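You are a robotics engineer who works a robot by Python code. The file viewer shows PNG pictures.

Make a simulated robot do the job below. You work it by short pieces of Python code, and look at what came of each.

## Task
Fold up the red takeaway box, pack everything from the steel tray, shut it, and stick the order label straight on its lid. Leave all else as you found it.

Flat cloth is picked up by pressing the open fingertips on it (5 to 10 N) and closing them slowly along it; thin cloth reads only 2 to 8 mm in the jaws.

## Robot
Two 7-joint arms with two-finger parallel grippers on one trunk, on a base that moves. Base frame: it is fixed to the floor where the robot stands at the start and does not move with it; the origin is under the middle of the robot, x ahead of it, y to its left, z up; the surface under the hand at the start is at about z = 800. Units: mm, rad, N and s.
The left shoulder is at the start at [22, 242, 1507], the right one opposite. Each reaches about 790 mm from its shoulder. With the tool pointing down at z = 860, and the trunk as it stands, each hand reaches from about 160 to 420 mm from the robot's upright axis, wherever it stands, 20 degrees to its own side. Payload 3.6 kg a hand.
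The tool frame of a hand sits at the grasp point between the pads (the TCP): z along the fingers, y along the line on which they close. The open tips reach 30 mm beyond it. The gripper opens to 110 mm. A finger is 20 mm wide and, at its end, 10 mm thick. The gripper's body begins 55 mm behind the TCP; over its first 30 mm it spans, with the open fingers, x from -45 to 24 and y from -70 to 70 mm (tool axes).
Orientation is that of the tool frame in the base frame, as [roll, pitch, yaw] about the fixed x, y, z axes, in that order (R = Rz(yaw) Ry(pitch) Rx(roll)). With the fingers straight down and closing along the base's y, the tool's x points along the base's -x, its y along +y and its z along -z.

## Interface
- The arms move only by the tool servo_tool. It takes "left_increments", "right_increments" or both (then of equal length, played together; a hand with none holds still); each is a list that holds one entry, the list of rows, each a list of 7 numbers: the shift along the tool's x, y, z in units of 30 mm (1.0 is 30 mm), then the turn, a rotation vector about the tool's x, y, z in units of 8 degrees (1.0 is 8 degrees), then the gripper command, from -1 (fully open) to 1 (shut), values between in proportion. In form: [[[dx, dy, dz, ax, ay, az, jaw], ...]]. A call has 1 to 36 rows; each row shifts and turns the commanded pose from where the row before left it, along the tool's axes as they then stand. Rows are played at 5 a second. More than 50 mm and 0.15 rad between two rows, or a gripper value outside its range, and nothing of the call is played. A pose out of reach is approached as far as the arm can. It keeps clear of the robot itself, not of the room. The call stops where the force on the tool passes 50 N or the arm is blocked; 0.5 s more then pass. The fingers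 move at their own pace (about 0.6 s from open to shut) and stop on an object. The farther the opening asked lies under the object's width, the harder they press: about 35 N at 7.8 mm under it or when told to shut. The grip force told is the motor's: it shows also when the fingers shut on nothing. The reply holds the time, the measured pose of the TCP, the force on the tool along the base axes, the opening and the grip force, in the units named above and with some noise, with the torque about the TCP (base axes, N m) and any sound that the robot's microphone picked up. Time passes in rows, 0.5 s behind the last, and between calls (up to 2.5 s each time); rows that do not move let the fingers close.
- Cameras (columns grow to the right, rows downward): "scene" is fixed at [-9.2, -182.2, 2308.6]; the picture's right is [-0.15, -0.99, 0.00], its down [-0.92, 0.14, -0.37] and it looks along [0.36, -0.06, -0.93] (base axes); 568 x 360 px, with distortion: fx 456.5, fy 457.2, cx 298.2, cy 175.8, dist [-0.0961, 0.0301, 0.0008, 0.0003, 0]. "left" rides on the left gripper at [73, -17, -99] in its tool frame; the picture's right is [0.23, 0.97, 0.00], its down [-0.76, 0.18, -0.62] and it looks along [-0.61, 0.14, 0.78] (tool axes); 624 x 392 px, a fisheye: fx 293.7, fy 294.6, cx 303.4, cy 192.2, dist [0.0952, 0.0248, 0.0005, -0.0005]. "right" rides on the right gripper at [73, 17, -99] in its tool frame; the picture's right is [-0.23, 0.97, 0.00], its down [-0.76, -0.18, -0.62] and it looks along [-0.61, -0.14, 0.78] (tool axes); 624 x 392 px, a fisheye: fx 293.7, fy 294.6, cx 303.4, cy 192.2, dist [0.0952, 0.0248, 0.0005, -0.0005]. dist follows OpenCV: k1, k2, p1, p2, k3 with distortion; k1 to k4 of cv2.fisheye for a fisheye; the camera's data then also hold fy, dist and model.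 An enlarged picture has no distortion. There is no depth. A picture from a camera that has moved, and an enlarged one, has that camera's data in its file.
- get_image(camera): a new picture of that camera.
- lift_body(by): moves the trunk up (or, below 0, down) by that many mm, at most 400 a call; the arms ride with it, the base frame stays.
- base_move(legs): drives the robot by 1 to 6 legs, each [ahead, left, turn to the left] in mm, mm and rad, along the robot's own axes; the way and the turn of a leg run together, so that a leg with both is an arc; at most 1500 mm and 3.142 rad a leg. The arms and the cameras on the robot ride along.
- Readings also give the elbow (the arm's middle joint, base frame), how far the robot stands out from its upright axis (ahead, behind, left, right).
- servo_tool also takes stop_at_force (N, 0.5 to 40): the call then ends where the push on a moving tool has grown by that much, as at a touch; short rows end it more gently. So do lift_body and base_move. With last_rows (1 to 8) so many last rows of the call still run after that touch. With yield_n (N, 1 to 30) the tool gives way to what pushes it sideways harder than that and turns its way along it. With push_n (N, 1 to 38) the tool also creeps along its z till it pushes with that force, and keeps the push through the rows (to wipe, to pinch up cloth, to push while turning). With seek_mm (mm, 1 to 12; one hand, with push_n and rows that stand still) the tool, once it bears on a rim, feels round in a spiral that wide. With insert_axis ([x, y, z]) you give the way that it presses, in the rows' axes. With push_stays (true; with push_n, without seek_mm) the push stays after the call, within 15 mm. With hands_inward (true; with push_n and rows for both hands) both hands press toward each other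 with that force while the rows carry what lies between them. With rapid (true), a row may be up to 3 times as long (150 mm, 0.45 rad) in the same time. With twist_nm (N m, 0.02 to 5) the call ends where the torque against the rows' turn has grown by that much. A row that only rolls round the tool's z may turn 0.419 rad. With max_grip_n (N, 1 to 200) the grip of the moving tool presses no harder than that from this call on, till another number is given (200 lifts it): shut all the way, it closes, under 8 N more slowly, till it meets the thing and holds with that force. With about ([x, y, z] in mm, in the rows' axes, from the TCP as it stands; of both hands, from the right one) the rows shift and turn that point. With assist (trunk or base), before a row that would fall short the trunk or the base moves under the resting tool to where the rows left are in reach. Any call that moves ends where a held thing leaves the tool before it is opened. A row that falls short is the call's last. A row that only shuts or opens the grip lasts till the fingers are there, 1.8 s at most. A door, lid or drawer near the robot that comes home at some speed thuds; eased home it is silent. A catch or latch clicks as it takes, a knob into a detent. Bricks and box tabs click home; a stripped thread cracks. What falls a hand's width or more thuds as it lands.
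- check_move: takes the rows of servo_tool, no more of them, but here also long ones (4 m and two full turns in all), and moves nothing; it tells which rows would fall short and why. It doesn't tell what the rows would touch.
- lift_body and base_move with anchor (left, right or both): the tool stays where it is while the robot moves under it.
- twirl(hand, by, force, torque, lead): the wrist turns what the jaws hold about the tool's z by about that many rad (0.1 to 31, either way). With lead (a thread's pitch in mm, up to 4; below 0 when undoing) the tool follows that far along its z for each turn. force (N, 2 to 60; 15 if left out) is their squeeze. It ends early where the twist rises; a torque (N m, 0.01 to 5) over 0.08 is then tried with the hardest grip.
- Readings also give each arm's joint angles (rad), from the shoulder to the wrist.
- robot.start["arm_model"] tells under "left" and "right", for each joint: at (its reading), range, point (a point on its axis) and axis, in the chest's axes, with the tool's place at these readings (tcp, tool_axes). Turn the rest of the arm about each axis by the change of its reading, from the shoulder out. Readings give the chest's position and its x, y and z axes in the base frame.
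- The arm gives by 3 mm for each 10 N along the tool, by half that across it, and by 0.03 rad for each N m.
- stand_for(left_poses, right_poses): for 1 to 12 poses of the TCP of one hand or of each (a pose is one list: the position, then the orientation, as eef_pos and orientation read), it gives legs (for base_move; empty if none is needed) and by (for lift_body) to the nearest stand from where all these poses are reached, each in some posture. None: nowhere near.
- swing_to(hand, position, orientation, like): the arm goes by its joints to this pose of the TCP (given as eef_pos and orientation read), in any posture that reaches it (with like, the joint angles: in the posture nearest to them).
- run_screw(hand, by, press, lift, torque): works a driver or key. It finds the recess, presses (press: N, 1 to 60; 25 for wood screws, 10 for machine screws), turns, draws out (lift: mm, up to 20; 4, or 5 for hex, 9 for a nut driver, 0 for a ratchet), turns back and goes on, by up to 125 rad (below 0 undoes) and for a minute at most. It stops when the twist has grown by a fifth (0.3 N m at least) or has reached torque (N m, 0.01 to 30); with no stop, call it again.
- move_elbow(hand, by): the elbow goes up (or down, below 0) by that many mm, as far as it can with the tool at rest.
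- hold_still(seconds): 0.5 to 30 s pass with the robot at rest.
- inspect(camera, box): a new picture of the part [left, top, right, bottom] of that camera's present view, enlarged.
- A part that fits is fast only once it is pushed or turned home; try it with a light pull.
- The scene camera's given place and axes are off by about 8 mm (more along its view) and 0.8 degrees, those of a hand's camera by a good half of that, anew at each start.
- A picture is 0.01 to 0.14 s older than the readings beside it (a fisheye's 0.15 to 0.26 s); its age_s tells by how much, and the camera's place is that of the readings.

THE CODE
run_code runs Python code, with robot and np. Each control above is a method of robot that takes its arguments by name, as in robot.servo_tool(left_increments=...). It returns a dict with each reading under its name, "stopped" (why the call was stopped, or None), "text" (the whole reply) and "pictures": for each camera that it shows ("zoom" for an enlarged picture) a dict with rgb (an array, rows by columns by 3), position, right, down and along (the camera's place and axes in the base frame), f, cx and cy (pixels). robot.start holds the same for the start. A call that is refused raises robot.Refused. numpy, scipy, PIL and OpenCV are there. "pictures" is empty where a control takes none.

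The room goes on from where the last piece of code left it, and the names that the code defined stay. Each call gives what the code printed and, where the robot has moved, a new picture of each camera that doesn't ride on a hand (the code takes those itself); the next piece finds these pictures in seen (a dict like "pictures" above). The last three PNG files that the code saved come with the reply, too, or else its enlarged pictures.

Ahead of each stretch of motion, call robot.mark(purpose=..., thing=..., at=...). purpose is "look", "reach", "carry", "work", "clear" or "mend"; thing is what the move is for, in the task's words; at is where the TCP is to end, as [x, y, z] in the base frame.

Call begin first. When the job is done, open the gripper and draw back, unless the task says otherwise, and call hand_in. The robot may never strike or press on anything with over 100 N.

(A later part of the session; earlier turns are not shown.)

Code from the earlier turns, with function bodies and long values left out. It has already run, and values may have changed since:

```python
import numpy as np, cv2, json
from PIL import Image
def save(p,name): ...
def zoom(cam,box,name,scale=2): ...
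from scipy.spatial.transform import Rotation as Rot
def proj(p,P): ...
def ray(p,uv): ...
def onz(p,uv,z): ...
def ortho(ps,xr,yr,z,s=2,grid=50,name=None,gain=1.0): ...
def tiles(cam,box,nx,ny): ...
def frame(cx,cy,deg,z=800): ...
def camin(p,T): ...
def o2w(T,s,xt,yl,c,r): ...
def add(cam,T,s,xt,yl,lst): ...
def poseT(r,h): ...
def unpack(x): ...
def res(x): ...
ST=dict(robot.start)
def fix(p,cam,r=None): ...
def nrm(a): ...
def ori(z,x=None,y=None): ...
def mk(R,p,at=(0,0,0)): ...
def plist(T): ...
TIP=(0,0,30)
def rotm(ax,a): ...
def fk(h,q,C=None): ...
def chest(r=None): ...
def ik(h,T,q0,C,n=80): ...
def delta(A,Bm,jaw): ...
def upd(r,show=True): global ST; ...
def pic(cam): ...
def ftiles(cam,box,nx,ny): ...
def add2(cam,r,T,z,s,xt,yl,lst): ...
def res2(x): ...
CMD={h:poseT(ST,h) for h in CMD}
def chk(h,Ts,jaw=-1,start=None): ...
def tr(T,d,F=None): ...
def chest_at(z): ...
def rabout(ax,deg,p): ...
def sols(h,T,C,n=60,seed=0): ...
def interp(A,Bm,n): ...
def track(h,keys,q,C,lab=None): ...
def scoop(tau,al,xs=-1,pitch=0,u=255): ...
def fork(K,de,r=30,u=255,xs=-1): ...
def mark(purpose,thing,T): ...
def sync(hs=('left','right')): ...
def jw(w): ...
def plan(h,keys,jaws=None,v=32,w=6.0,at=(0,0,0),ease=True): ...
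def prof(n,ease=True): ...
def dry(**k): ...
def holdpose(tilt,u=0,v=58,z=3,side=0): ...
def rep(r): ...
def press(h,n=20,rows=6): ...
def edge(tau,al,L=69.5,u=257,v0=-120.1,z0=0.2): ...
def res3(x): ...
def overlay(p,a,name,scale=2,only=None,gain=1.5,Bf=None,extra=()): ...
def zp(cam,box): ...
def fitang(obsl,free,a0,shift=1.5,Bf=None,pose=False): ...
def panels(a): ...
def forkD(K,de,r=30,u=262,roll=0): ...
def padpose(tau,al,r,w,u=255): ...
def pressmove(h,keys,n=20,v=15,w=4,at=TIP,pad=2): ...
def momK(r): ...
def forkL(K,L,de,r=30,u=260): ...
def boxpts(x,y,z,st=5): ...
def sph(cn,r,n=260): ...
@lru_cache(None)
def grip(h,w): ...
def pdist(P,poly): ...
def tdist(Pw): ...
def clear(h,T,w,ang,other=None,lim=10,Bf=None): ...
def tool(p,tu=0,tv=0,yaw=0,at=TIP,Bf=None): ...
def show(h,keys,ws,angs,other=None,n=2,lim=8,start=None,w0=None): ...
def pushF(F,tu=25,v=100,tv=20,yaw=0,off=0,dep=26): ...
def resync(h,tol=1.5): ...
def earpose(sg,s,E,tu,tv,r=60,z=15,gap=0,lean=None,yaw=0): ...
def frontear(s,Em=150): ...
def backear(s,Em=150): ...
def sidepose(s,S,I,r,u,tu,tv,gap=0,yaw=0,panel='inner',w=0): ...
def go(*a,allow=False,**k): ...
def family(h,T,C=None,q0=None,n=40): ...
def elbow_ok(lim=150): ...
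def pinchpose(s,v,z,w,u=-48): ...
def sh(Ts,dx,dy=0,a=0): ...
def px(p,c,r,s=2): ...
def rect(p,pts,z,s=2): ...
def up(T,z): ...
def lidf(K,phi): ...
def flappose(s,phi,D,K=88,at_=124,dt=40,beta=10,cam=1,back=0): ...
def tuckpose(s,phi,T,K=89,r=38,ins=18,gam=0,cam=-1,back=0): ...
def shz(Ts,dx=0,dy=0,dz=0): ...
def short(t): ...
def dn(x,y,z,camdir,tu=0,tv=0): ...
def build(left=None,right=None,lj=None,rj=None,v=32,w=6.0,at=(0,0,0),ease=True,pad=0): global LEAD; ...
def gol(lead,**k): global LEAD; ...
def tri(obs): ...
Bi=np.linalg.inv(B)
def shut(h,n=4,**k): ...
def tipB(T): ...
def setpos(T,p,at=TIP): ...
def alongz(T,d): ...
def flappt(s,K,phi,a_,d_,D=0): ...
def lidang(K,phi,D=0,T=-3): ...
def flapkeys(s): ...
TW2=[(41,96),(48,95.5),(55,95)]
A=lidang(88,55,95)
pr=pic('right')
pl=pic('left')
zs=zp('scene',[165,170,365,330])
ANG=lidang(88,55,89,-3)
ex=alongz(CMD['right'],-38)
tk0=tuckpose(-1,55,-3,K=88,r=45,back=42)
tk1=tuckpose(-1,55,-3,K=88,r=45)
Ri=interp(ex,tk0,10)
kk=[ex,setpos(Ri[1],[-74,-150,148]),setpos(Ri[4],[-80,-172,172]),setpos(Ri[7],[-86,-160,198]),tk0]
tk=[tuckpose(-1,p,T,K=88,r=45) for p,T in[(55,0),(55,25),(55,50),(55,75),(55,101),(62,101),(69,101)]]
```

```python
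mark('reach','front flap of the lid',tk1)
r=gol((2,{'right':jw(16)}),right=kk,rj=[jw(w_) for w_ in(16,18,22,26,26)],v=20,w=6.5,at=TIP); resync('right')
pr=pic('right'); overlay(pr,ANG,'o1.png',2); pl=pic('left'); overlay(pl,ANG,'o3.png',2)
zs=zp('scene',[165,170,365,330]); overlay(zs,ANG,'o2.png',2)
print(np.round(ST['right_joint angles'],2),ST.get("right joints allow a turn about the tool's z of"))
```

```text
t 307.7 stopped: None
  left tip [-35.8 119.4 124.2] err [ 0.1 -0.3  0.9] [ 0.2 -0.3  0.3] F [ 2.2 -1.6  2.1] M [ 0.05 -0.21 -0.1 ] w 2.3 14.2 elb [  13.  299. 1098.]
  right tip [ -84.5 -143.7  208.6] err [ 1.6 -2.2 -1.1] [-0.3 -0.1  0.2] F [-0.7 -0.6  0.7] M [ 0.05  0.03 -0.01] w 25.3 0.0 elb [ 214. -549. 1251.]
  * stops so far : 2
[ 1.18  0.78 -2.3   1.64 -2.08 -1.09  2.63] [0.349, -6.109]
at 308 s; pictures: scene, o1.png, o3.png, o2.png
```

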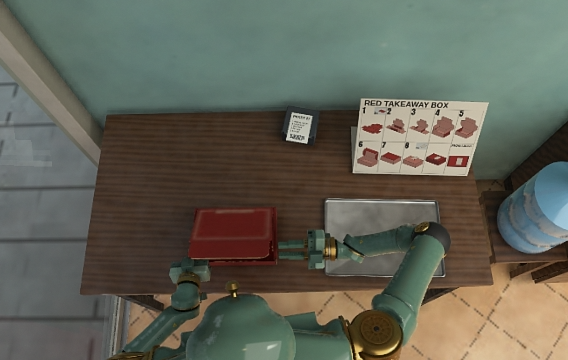

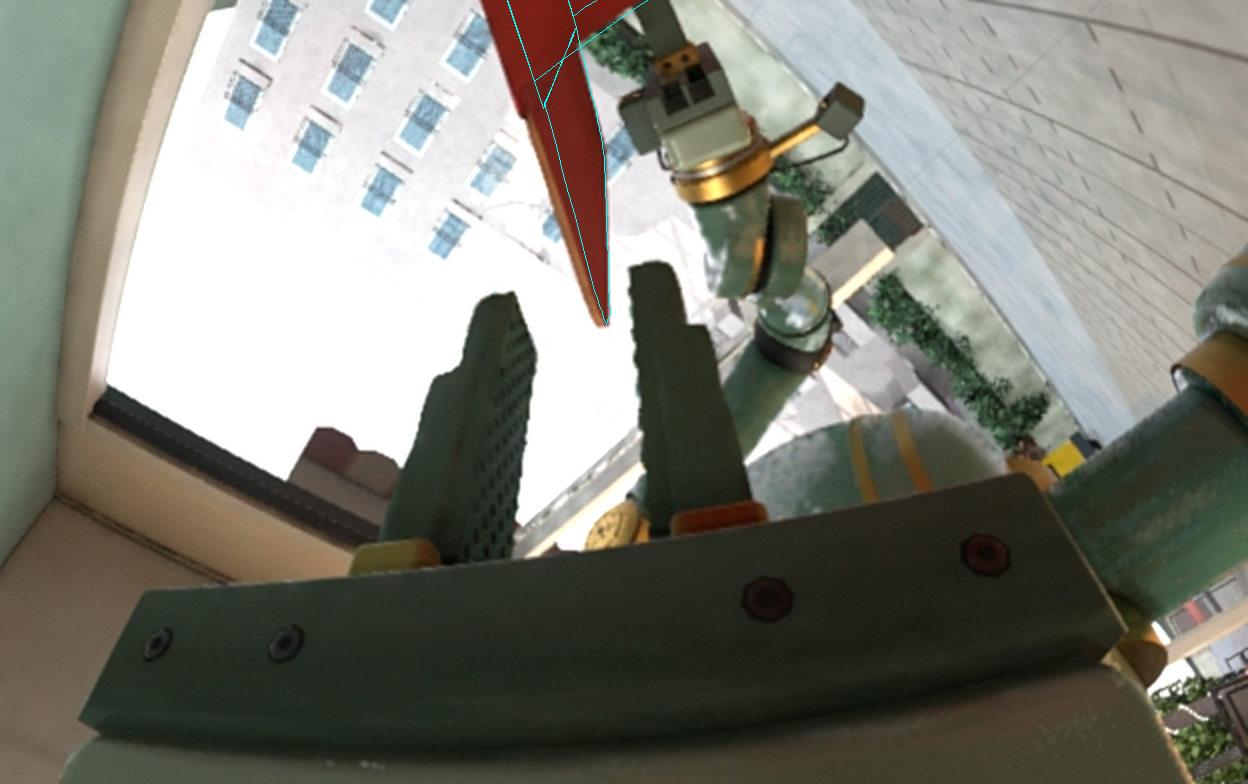

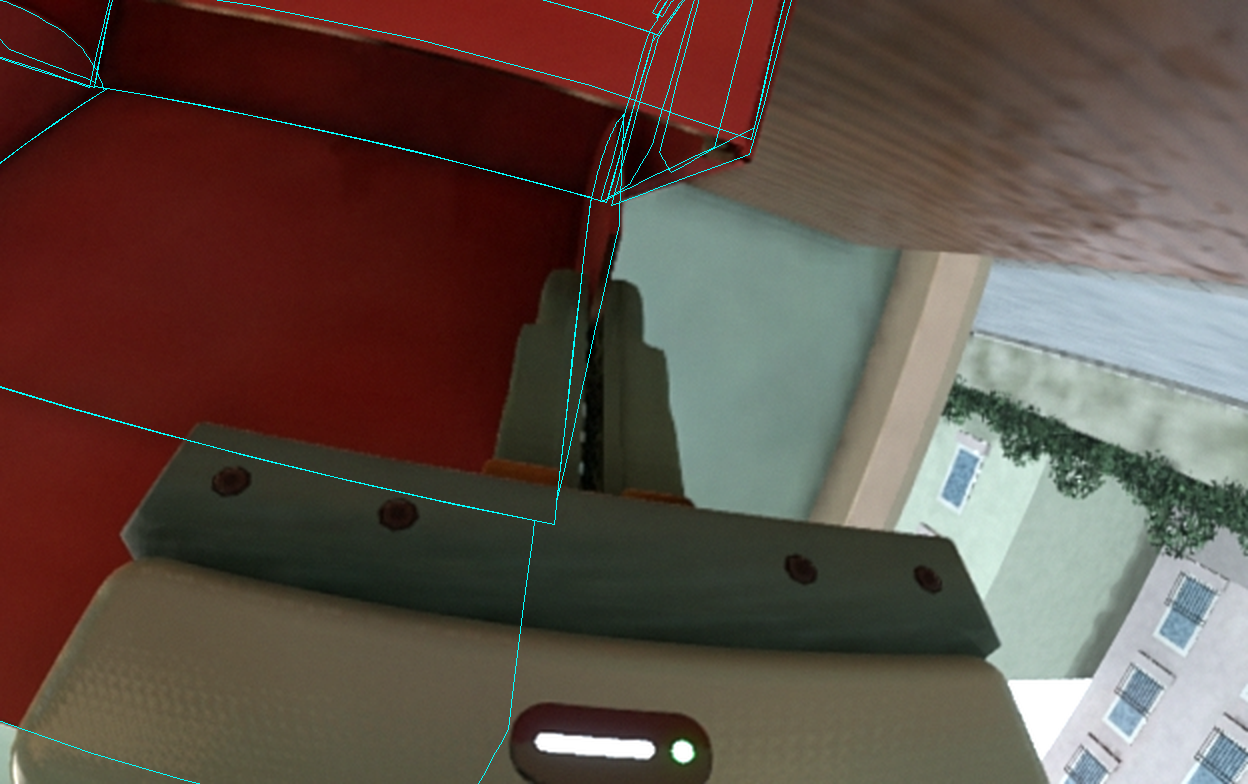

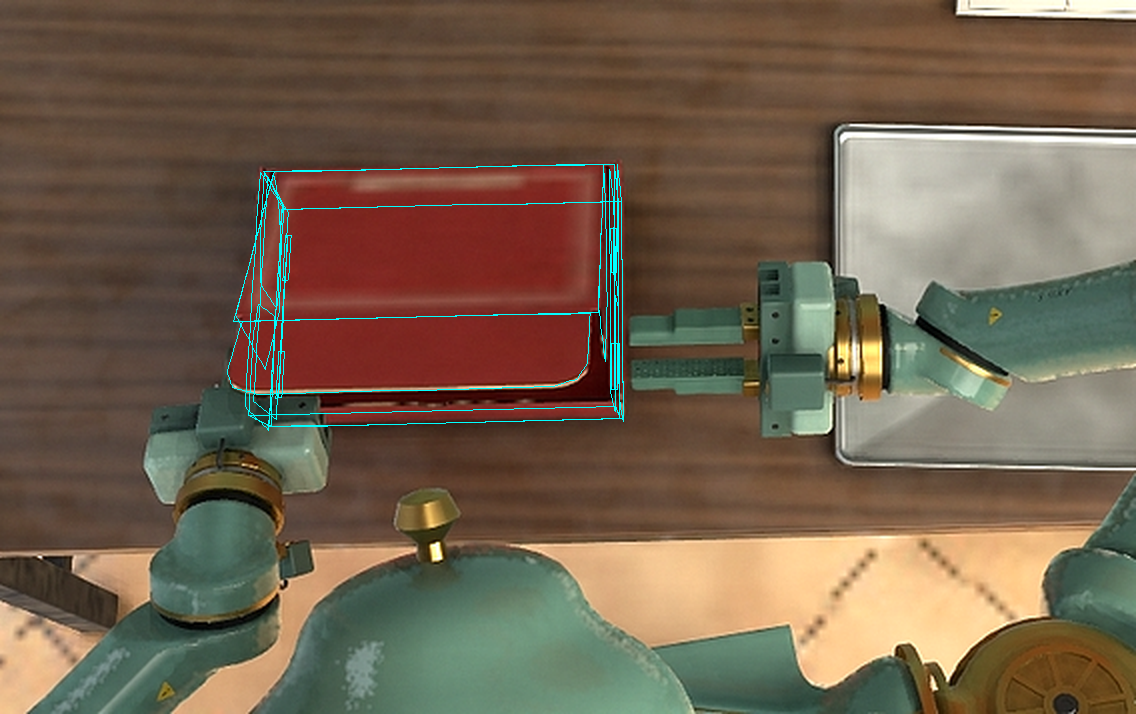

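```python
tk1=tuckpose(-1,54.4,0,K=88,r=45,ins=19)
r=go(right=[tk1],rj=jw(20),v=14,at=TIP,show=False)
r=shut('right',2,max_grip_n=22)
assert 1<r['right_grip_width']<5
exl=alongz(CMD['left'],-38); hov=tool([-38,20,200],0,0)
Ri=interp(exl,hov,10)
kl=[exl,setpos(Ri[0],[-72,150,148]),setpos(Ri[3],[-62,168,180])]
show('left',kl+[setpos(Ri[6],[-45,140,215]),setpos(Ri[8],[-38,70,212]),hov],[16,10,4,0,0,0],[ANG]*6,n=2,lim=14,other=(poseT(ST,'right'),3),w0=16)
mark('clear','left side flap of the lid',kl[-1])
r=gol((2,{'left':jw(16)}),left=kl,lj=[jw(16),jw(12),jw(6)],v=20,w=6.5,at=TIP); resync('left'); elbow_ok()
ANG['Dl']=89; ANG['T']=0
pr=pic('right'); overlay(pr,ANG,'o1.png',2); pl=pic('left'); overlay(pl,ANG,'o3.png',2)
```

```text
t 311.7 stopped: None
  left tip [-36.2 119.3 123.7] err [-0.2 -0.2  0.4] [ 0.2 -0.2 -0. ] F [-0.1 -0.7  0.3] M [ 0.09 -0.18 -0.13] w 2.3 14.2 elb [  13.  299. 1098.]
  right tip [-84.9 -99.6 208.6] err [ 1.2 -1.1 -1. ] [-0.2 -0.3 -0. ] F [0.6 1.4 2.6] M [-0.05 -0.07 -0.23] w 2.0 21.8 elb [ 230. -525. 1239.]
  * left_mean force : [0.76, -0.63, 1.02]
  * right_mean force : [0.77, 0.08, 1.05]
  * stops so far : 2
[-53. 119. 131.] tip-dustl:6
[-70. 119. 139.] tip-dustl:13
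[-71. 134. 144.] tip-dustl:12
[-72. 150. 148.] 
[-67. 159. 164.] body-tuck:10
[-62. 168. 180.] 
[-53. 154. 197.] 
[-45. 140. 215.] 
[-41. 105. 213.] 
[-38.  70. 212.] 
[-38.  45. 206.] 
[-38.  20. 200.] 
t 314.9 stopped: None
  left tip [-60.7 168.8 179.9] err [ 1.2  0.8 -0.2] [-0.1 -0.3 -0. ] F [0.1 0.7 0.2] M [0.03 0.02 0.01] w 9.7 0.0 elb [  64.  368. 1160.]
  right tip [-85.5 -99.9 208.5] err [ 0.8 -1.4 -1.2] [-0.  -0.3  0.3] F [ 0.6 -1.7  1.1] M [ 0.   -0.02 -0.04] w 2.0 22.0 elb [ 228. -525. 1239.]
  * stops so far : 2
   elbow [  64.  368. 1160.] dist 242 [ 0.17  0.88 -0.77  2.23  0.57 -1.38  1.38]
at 315 s; pictures: scene, o1.png, o3.png
```

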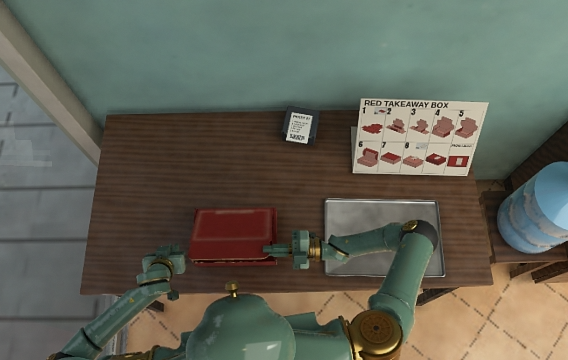

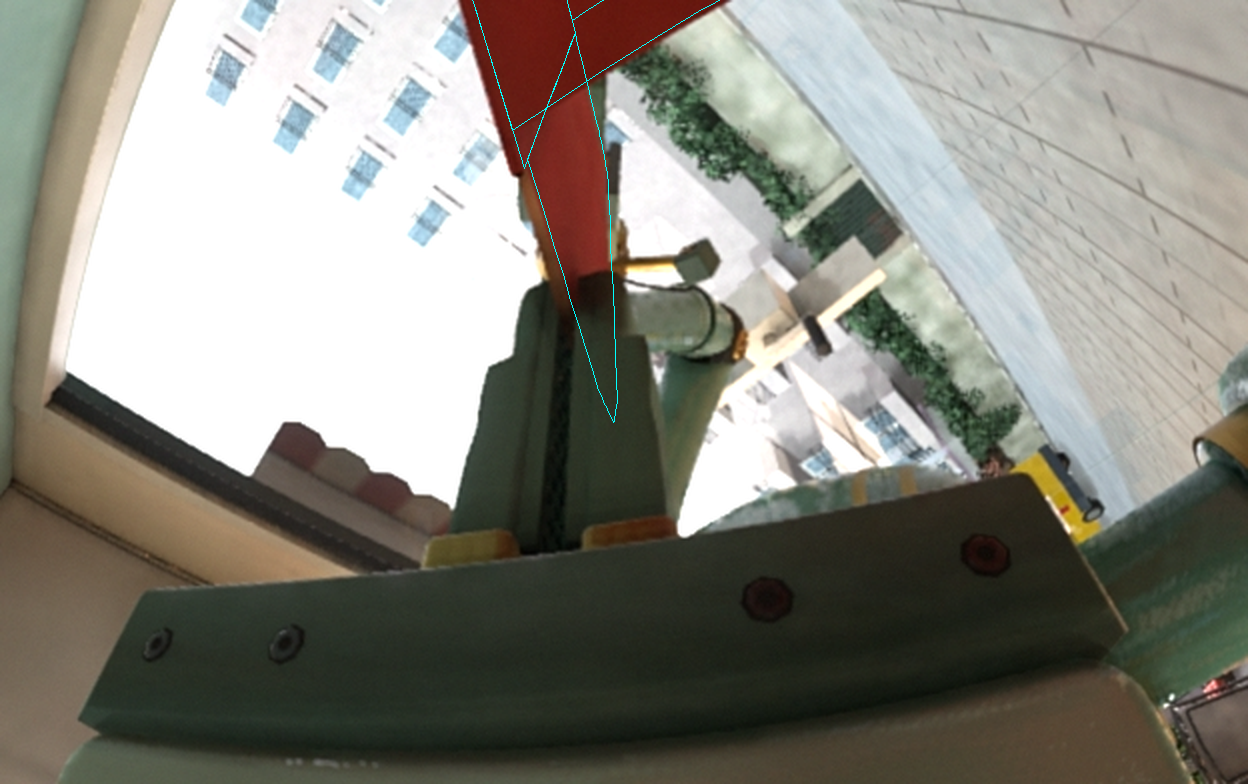

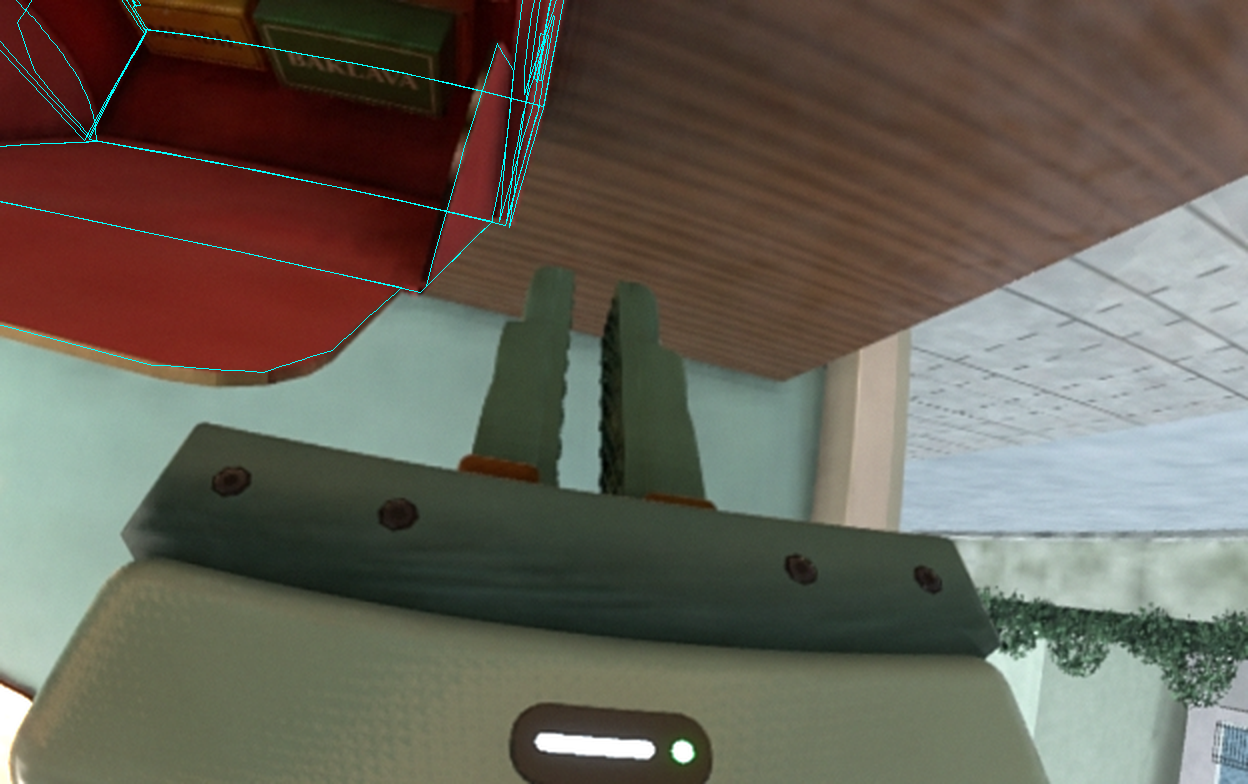

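```python
tk=[tuckpose(-1,p,T,K=88,r=45,ins=19) for p,T in[(54.5,14),(54.6,28),(54.7,42),(54.8,56),(55,70),(55,84),(56,99)]]
kl=[setpos(Ri[6],[-45,140,212]),setpos(Ri[8],[-38,70,206]),tool([-38,20,192],0,0)]
mark('work','front flap of the lid',tk[-1])
r=go(left=kl,right=tk,lj=1.0,v=18,w=6,at=TIP,pad=1); resync('left'); elbow_ok()
A={**lidang(88,56,89,99)}
pr=pic('right'); overlay(pr,A,'o1.png',2); pl=pic('left'); overlay(pl,A,'o3.png',2)
```

```text
t 319.1 stopped: None
  left tip [-39.3  21.9 192.3] err [-1.4  1.9  0.3] [-0.1 -0.3  0.3] F [-0.5 -0.7  0. ] M [-0.02 -0.    0.  ] w 0.9 0.0 elb [ 232.  213. 1156.]
  right tip [-72.2 -98.4 137.8] err [-0.8  0.1 -1. ] [-0.2  0.4  0.2] F [0.4 0.5 1.5] M [-0.03  0.22 -0.04] w 2.0 22.3 elb [ 204. -499. 1177.]
  * stops so far : 2
   elbow [ 232.  213. 1156.] dist 464 [ 0.79  0.32 -1.03  1.73  1.67 -2.32  1.82]
at 319 s; pictures: scene, o1.png, o3.png
```

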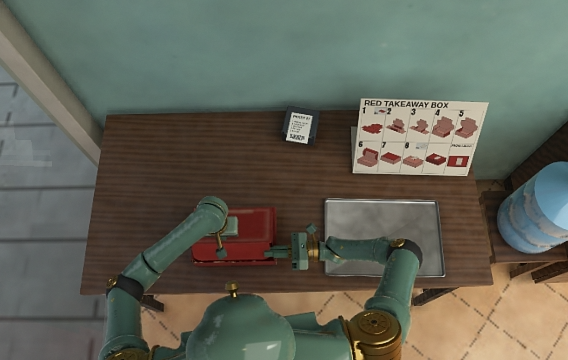

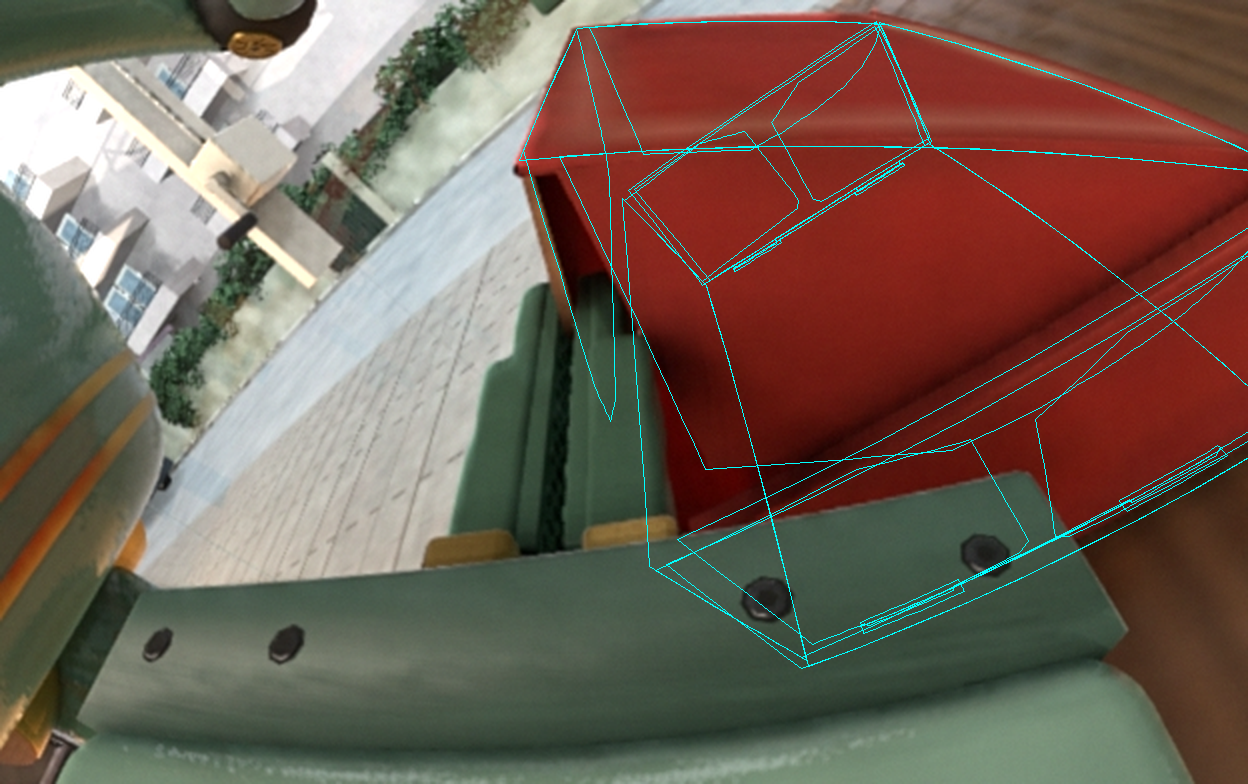

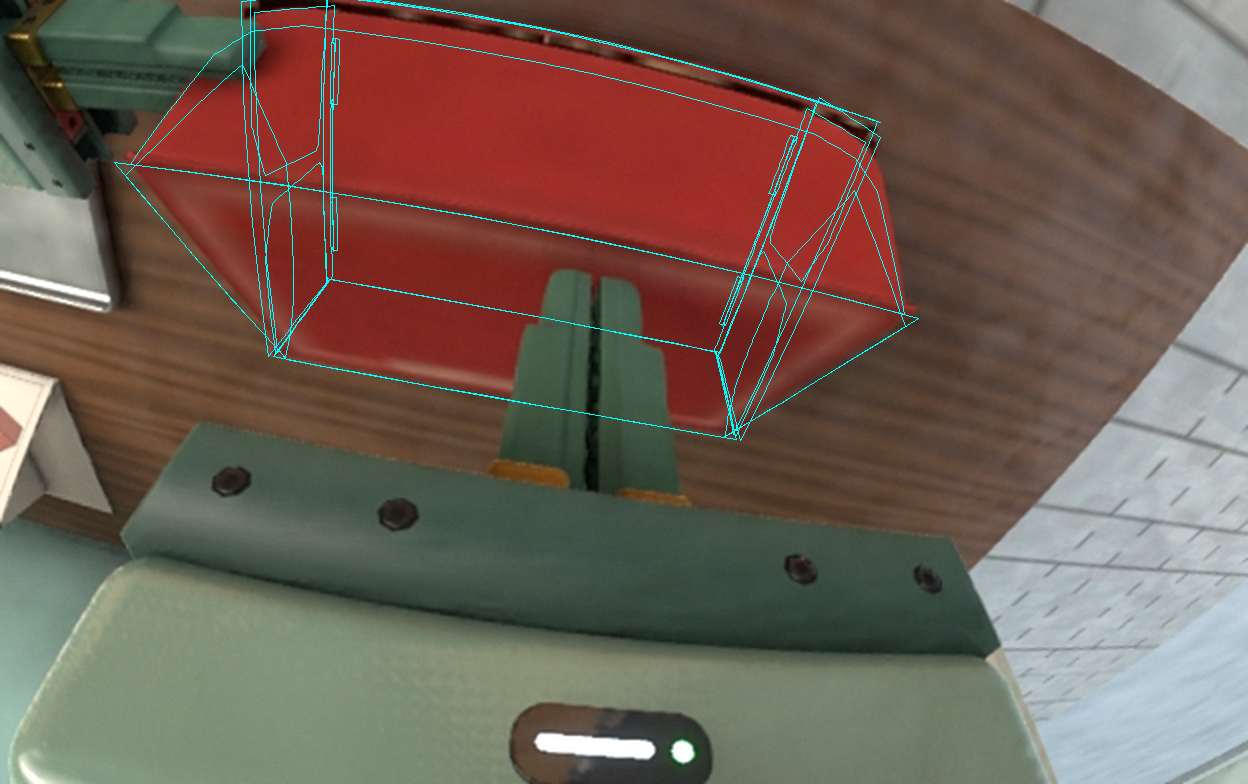

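```python
z1=zp('left',[300,0,460,100]); overlay(z1,A,'o3.png',2,only=['tuck','front'])
z2=zp('left',[100,0,260,100]); overlay(z2,A,'o2.png',2,only=['tuck','front'])
z3=zp('right',[240,60,360,240]); Image.fromarray(np.clip(z3['rgb']*2.0,0,255).astype(np.uint8)).resize((1000,1000),Image.LANCZOS).save('o1.png')
```

```text
at 319 s; pictures: o3.png, o2.png, o1.png
```

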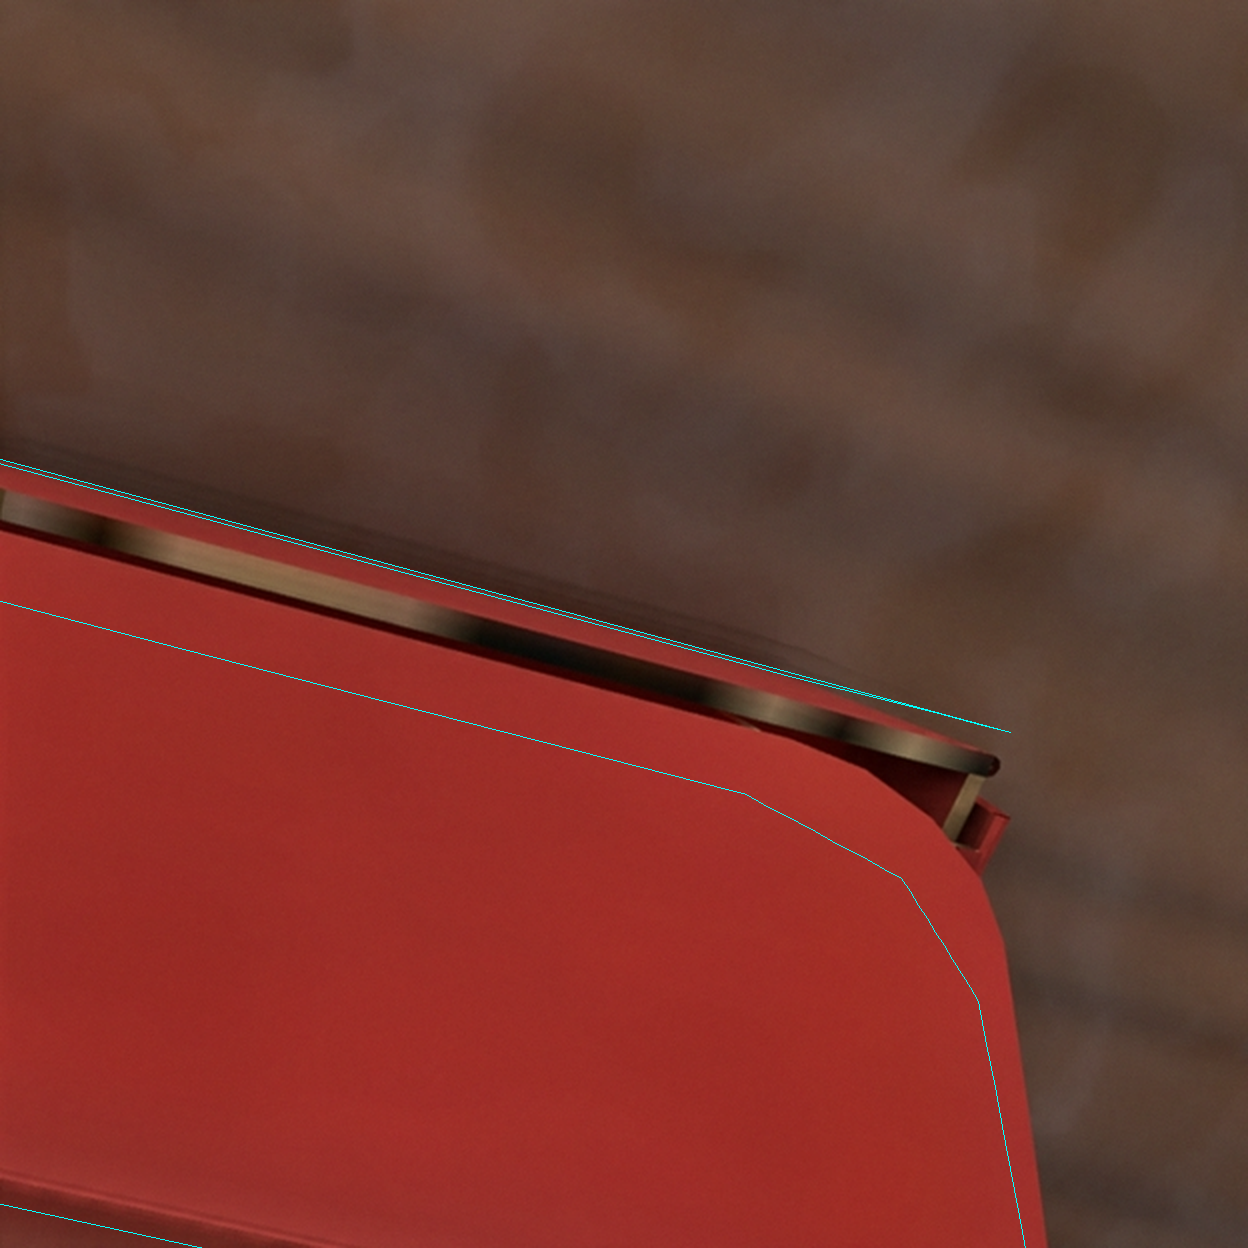

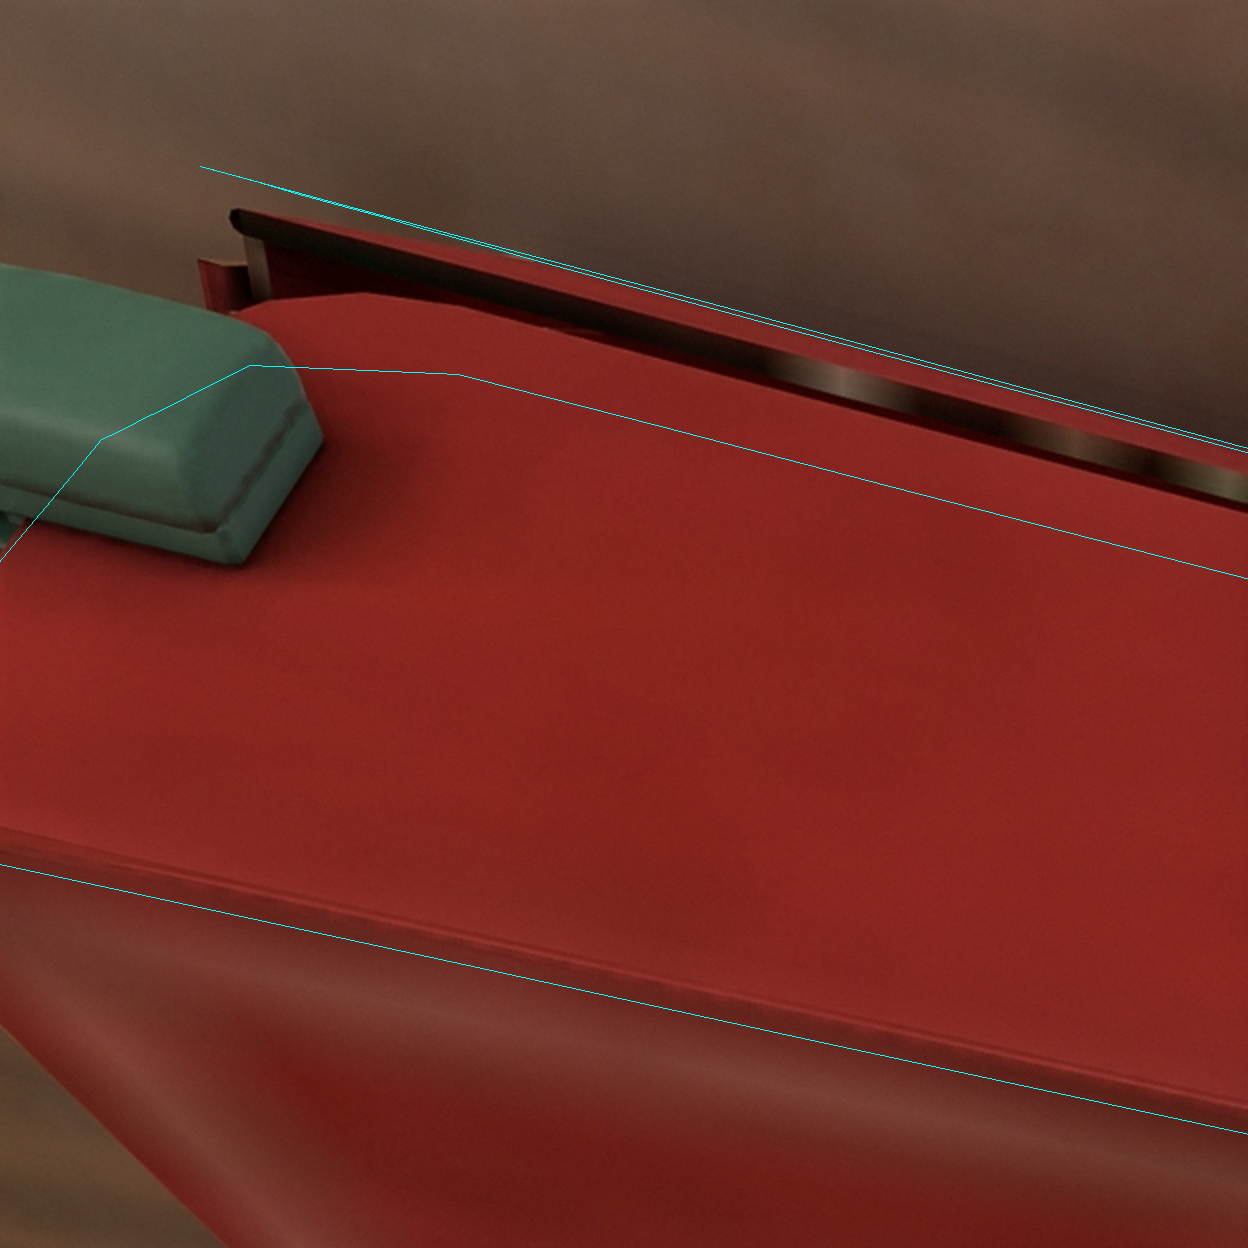

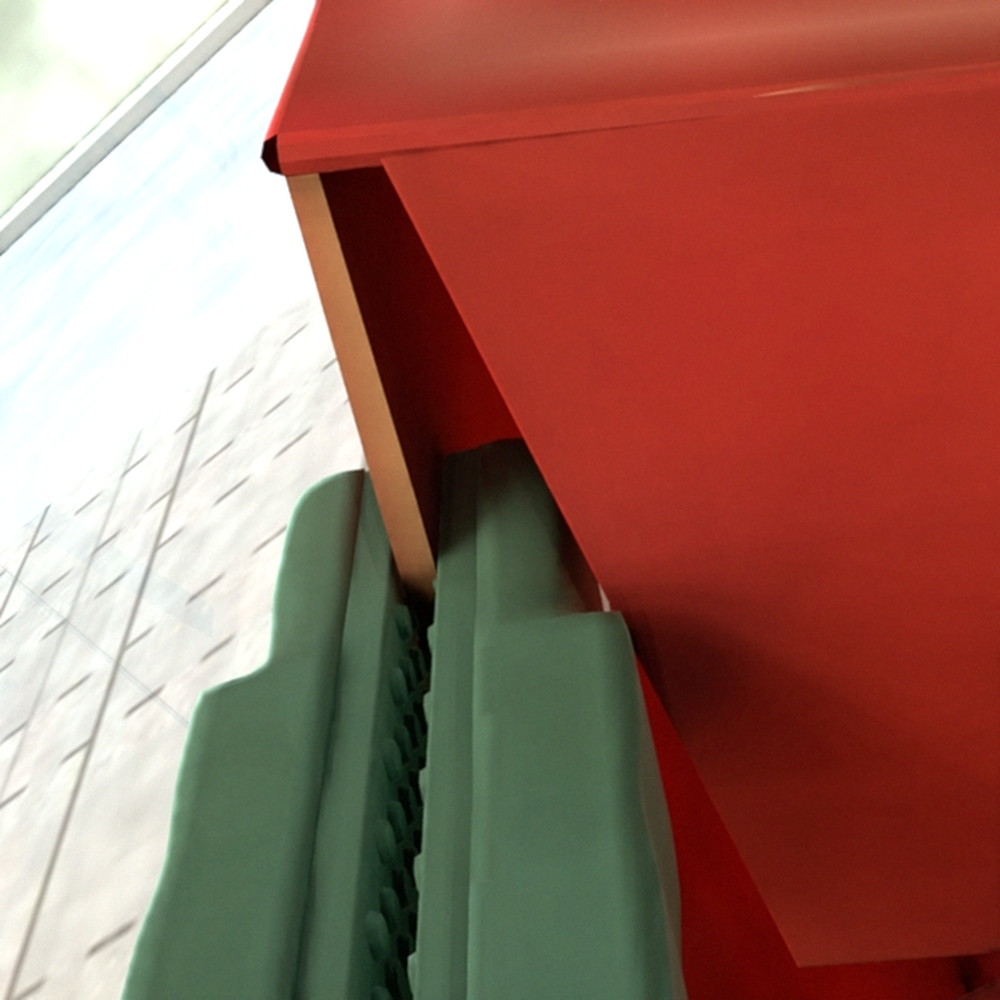

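```python
def onB(p,c,r,z,s=2): return (Bi@np.r_[onz(p,px(p,c,r,s),800+z),1])[:3].round(1)
print('tuck tip',onB(z1,400,632,113),onB(z2,800,388,113))
print('wall inner',onB(z1,400,622,84.5),onB(z2,800,378,84.5),'outer',onB(z1,400,592,84.5))
print('wall ends',onB(z1,998,765,84.5),onB(z2,230,218,84.5),'side ends',onB(z1,1009,817,86),onB(z2,198,260,86))
print('crease',onB(z2,600,972,179.5))
for K_,T_ in[(88,99),(88,102),(86,102),(86,104),(85,104)]:
    for ph in(56,60,62,64,66):
        P=panels(lidang(K_,ph,89,T_))['tuck'][3]; print(K_,T_,ph,P.round(1),end=' | ')
    print()
```

```text
tuck tip [-91.1  52.7 113. ] [-91.4 -59.3 113. ]
wall inner [-88.7  58.2  84.5] [-89.  -68.4  84.5] outer [-91.5  57.2  84.5]
wall ends [-90.3 131.3  84.5] [ -89.8 -128.8   84.5] side ends [-85.6 134.8  86. ] [ -85.3 -132.2   86. ]
crease [-54.1 -55.4 179.5]
88 99 56 [-84.5 -94.  110.5] | 88 99 60 [-85.9 -94.   98.4] | 88 99 62 [-86.3 -94.   92.3] | 88 99 64 [-86.4 -94.   86.2] | 88 99 66 [-86.4 -94.   80.1] | 
88 102 56 [-80.9 -94.  108.9] | 88 102 60 [-82.1 -94.   97. ] | 88 102 62 [-82.5 -94.   91.1] | 88 102 64 [-82.6 -94.   85.1] | 88 102 66 [-82.5 -94.   79.1] | 
86 102 56 [-77.9 -94.  108.7] | 86 102 60 [-79.2 -94.   96.9] | 86 102 62 [-79.5 -94.   90.9] | 86 102 64 [-79.7 -94.   85. ] | 86 102 66 [-79.6 -94.   79. ] | 
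86 104 56 [-75.5 -94.  107.8] | 86 104 60 [-76.7 -94.   96.1] | 86 104 62 [-77.  -94.   90.2] | 86 104 64 [-77.1 -94.   84.4] | 86 104 66 [-77.  -94.   78.5] | 
85 104 56 [-74.  -94.  107.7] | 85 104 60 [-75.2 -94.   96. ] | 85 104 62 [-75.5 -94.   90.1] | 85 104 64 [-75.6 -94.   84.2] | 85 104 66 [-75.5 -94.   78.4] |
at 319 s; pictures: none, as the robot has not moved
```

```python
tk=[tuckpose(-1,58,102,K=86.5,r=45,ins=19),tuckpose(-1,61,103,K=85.5,r=45,ins=19)]
r=go(left=[tool([-38,20,178],0,0)],right=tk,v=6,w=2.5,at=TIP,pad=2)
A={**lidang(85.5,61,89,103)}
z1=zp('left',[300,0,460,100]); overlay(z1,A,'o3.png',2,only=['tuck','front'])
z3=zp('right',[240,60,360,240]); Image.fromarray(np.clip(z3['rgb']*2.0,0,255).astype(np.uint8)).resize((1000,1000),Image.LANCZOS).save('o1.png')
```

```text
t 320.5 stopped: None
  left tip [-36.2  18.9 177.5] err [ 1.9 -1.  -0.5] [-0.   0.3 -0.4] F [-0.4 -0.7  0.4] M [-0.    0.03 -0.02] w 0.9 0.0 elb [ 231.  206. 1146.]
  right tip [-70.7 -98.8 121. ] err [-1.7 -0.3 -2.6] [-0.1  0.   0.4] F [-1.   0.4  0.7] M [0.07 0.19 0.15] w 2.0 21.7 elb [ 198. -484. 1160.]
  * left_mean force : [0.18, 0.48, -0.55]
  * right_mean force : [-1.28, -0.39, 1.09]
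  * stops so far : 2
at 321 s; pictures: scene, o3.png, o1.png
```

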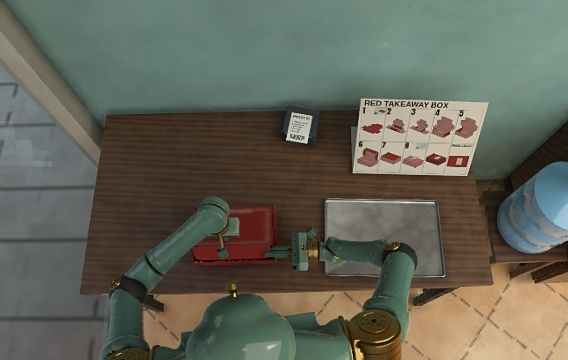

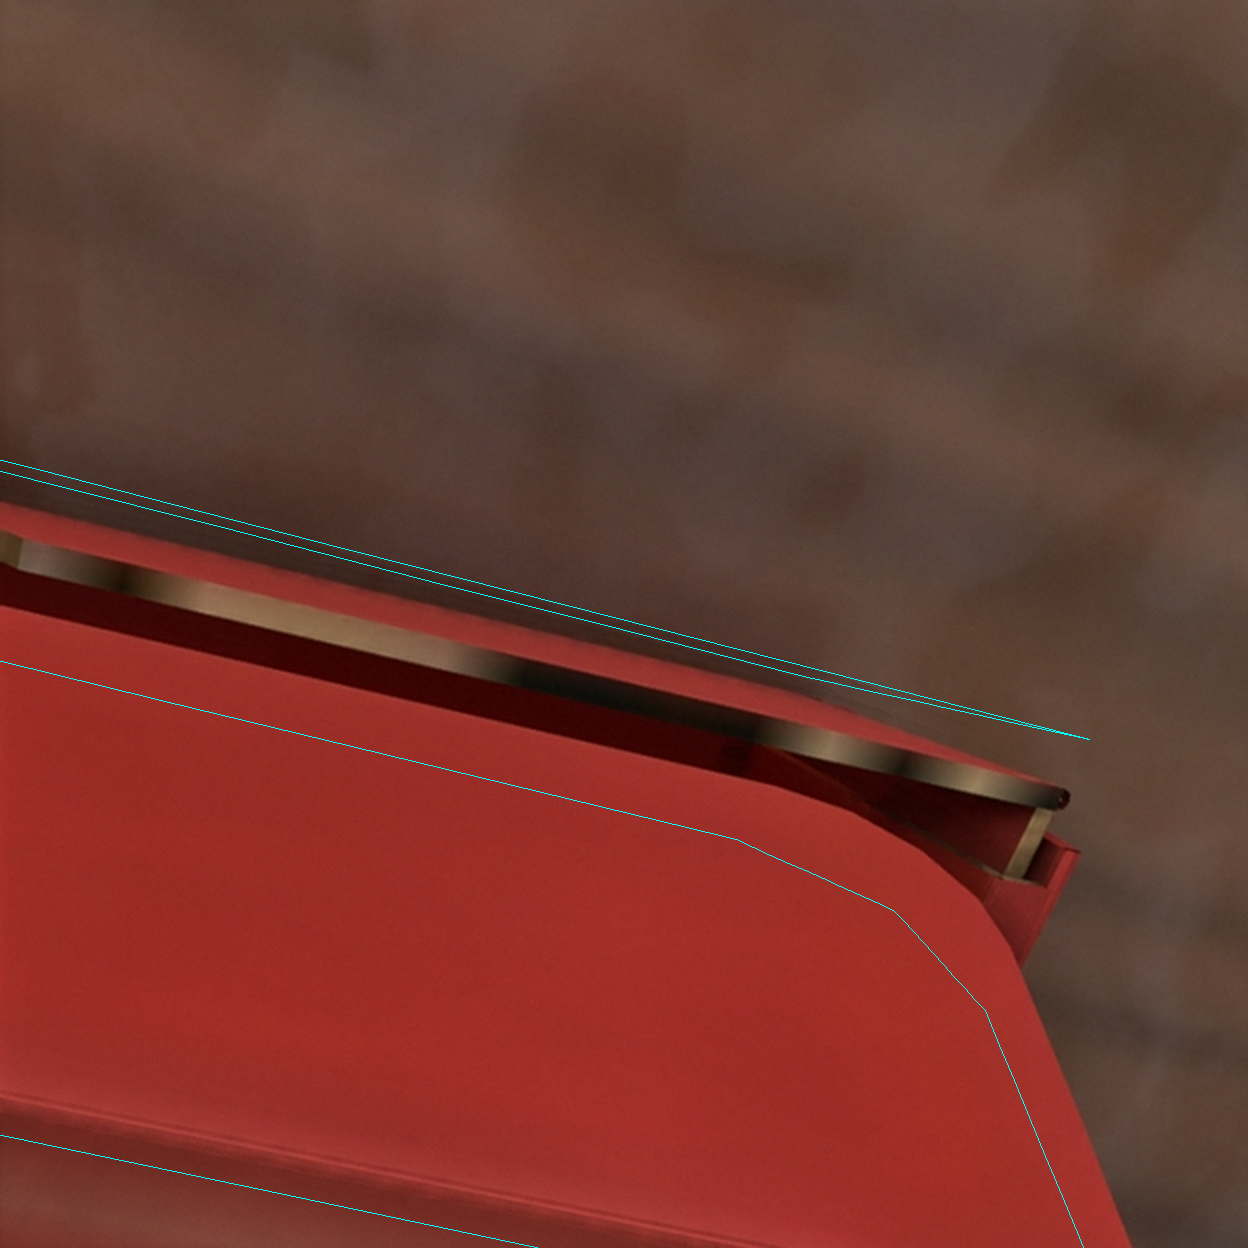

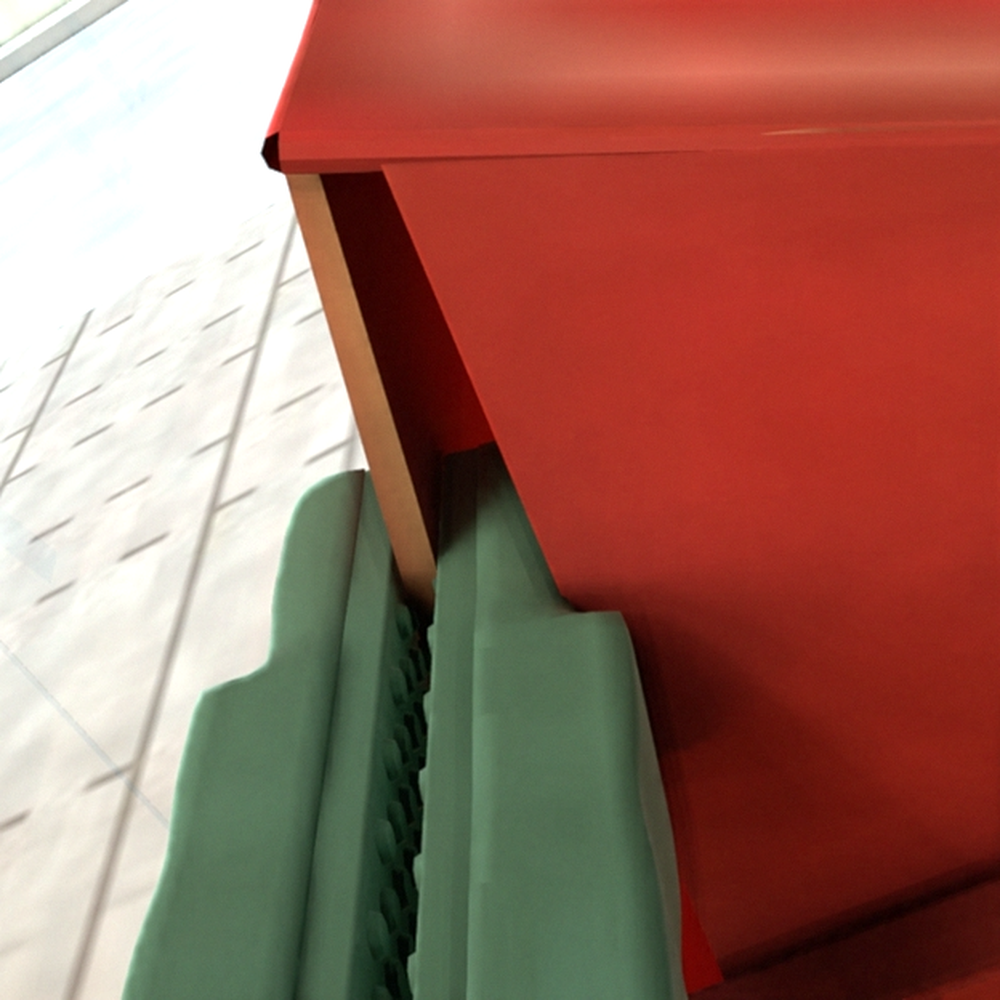

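```python
tk=[tuckpose(-1,64.5,103,K=85.5,r=45,ins=19),tuckpose(-1,68,102.5,K=85.5,r=45,ins=19)]
r=go(left=[tool([-40,20,146],0,0)],right=tk,v=7,w=2.5,at=TIP,pad=2)
A={**lidang(85.5,68,89,102.5)}
pl=pic('left'); overlay(pl,A,'o3.png',2,only=['tuck','front','lid'])
pr=pic('right'); overlay(pr,A,'o1.png',2,only=['tuck','front','lid'])
```

```text
t 322.2 stopped: None
  left tip [-39.5  18.7 144.1] err [ 0.6 -1.3 -1.9] [-0.   0.3 -0.4] F [ 0.2 -0.2 -0.4] M [0.02 0.   0.01] w 0.9 0.1 elb [ 213.  200. 1133.]
  right tip [-73.3 -98.  102.1] err [-0.3  0.5 -1.6] [0.1 0.3 0.5] F [-0.6 -0.4  0.8] M [0.04 0.14 0.11] w 2.0 22.1 elb [ 191. -472. 1147.]
  * left_mean force : [0.2, -0.18, 0.19]
  * right_mean force : [-1.14, -0.07, 0.28]
  * stops so far : 2
at 322 s; pictures: scene, o3.png, o1.png
```

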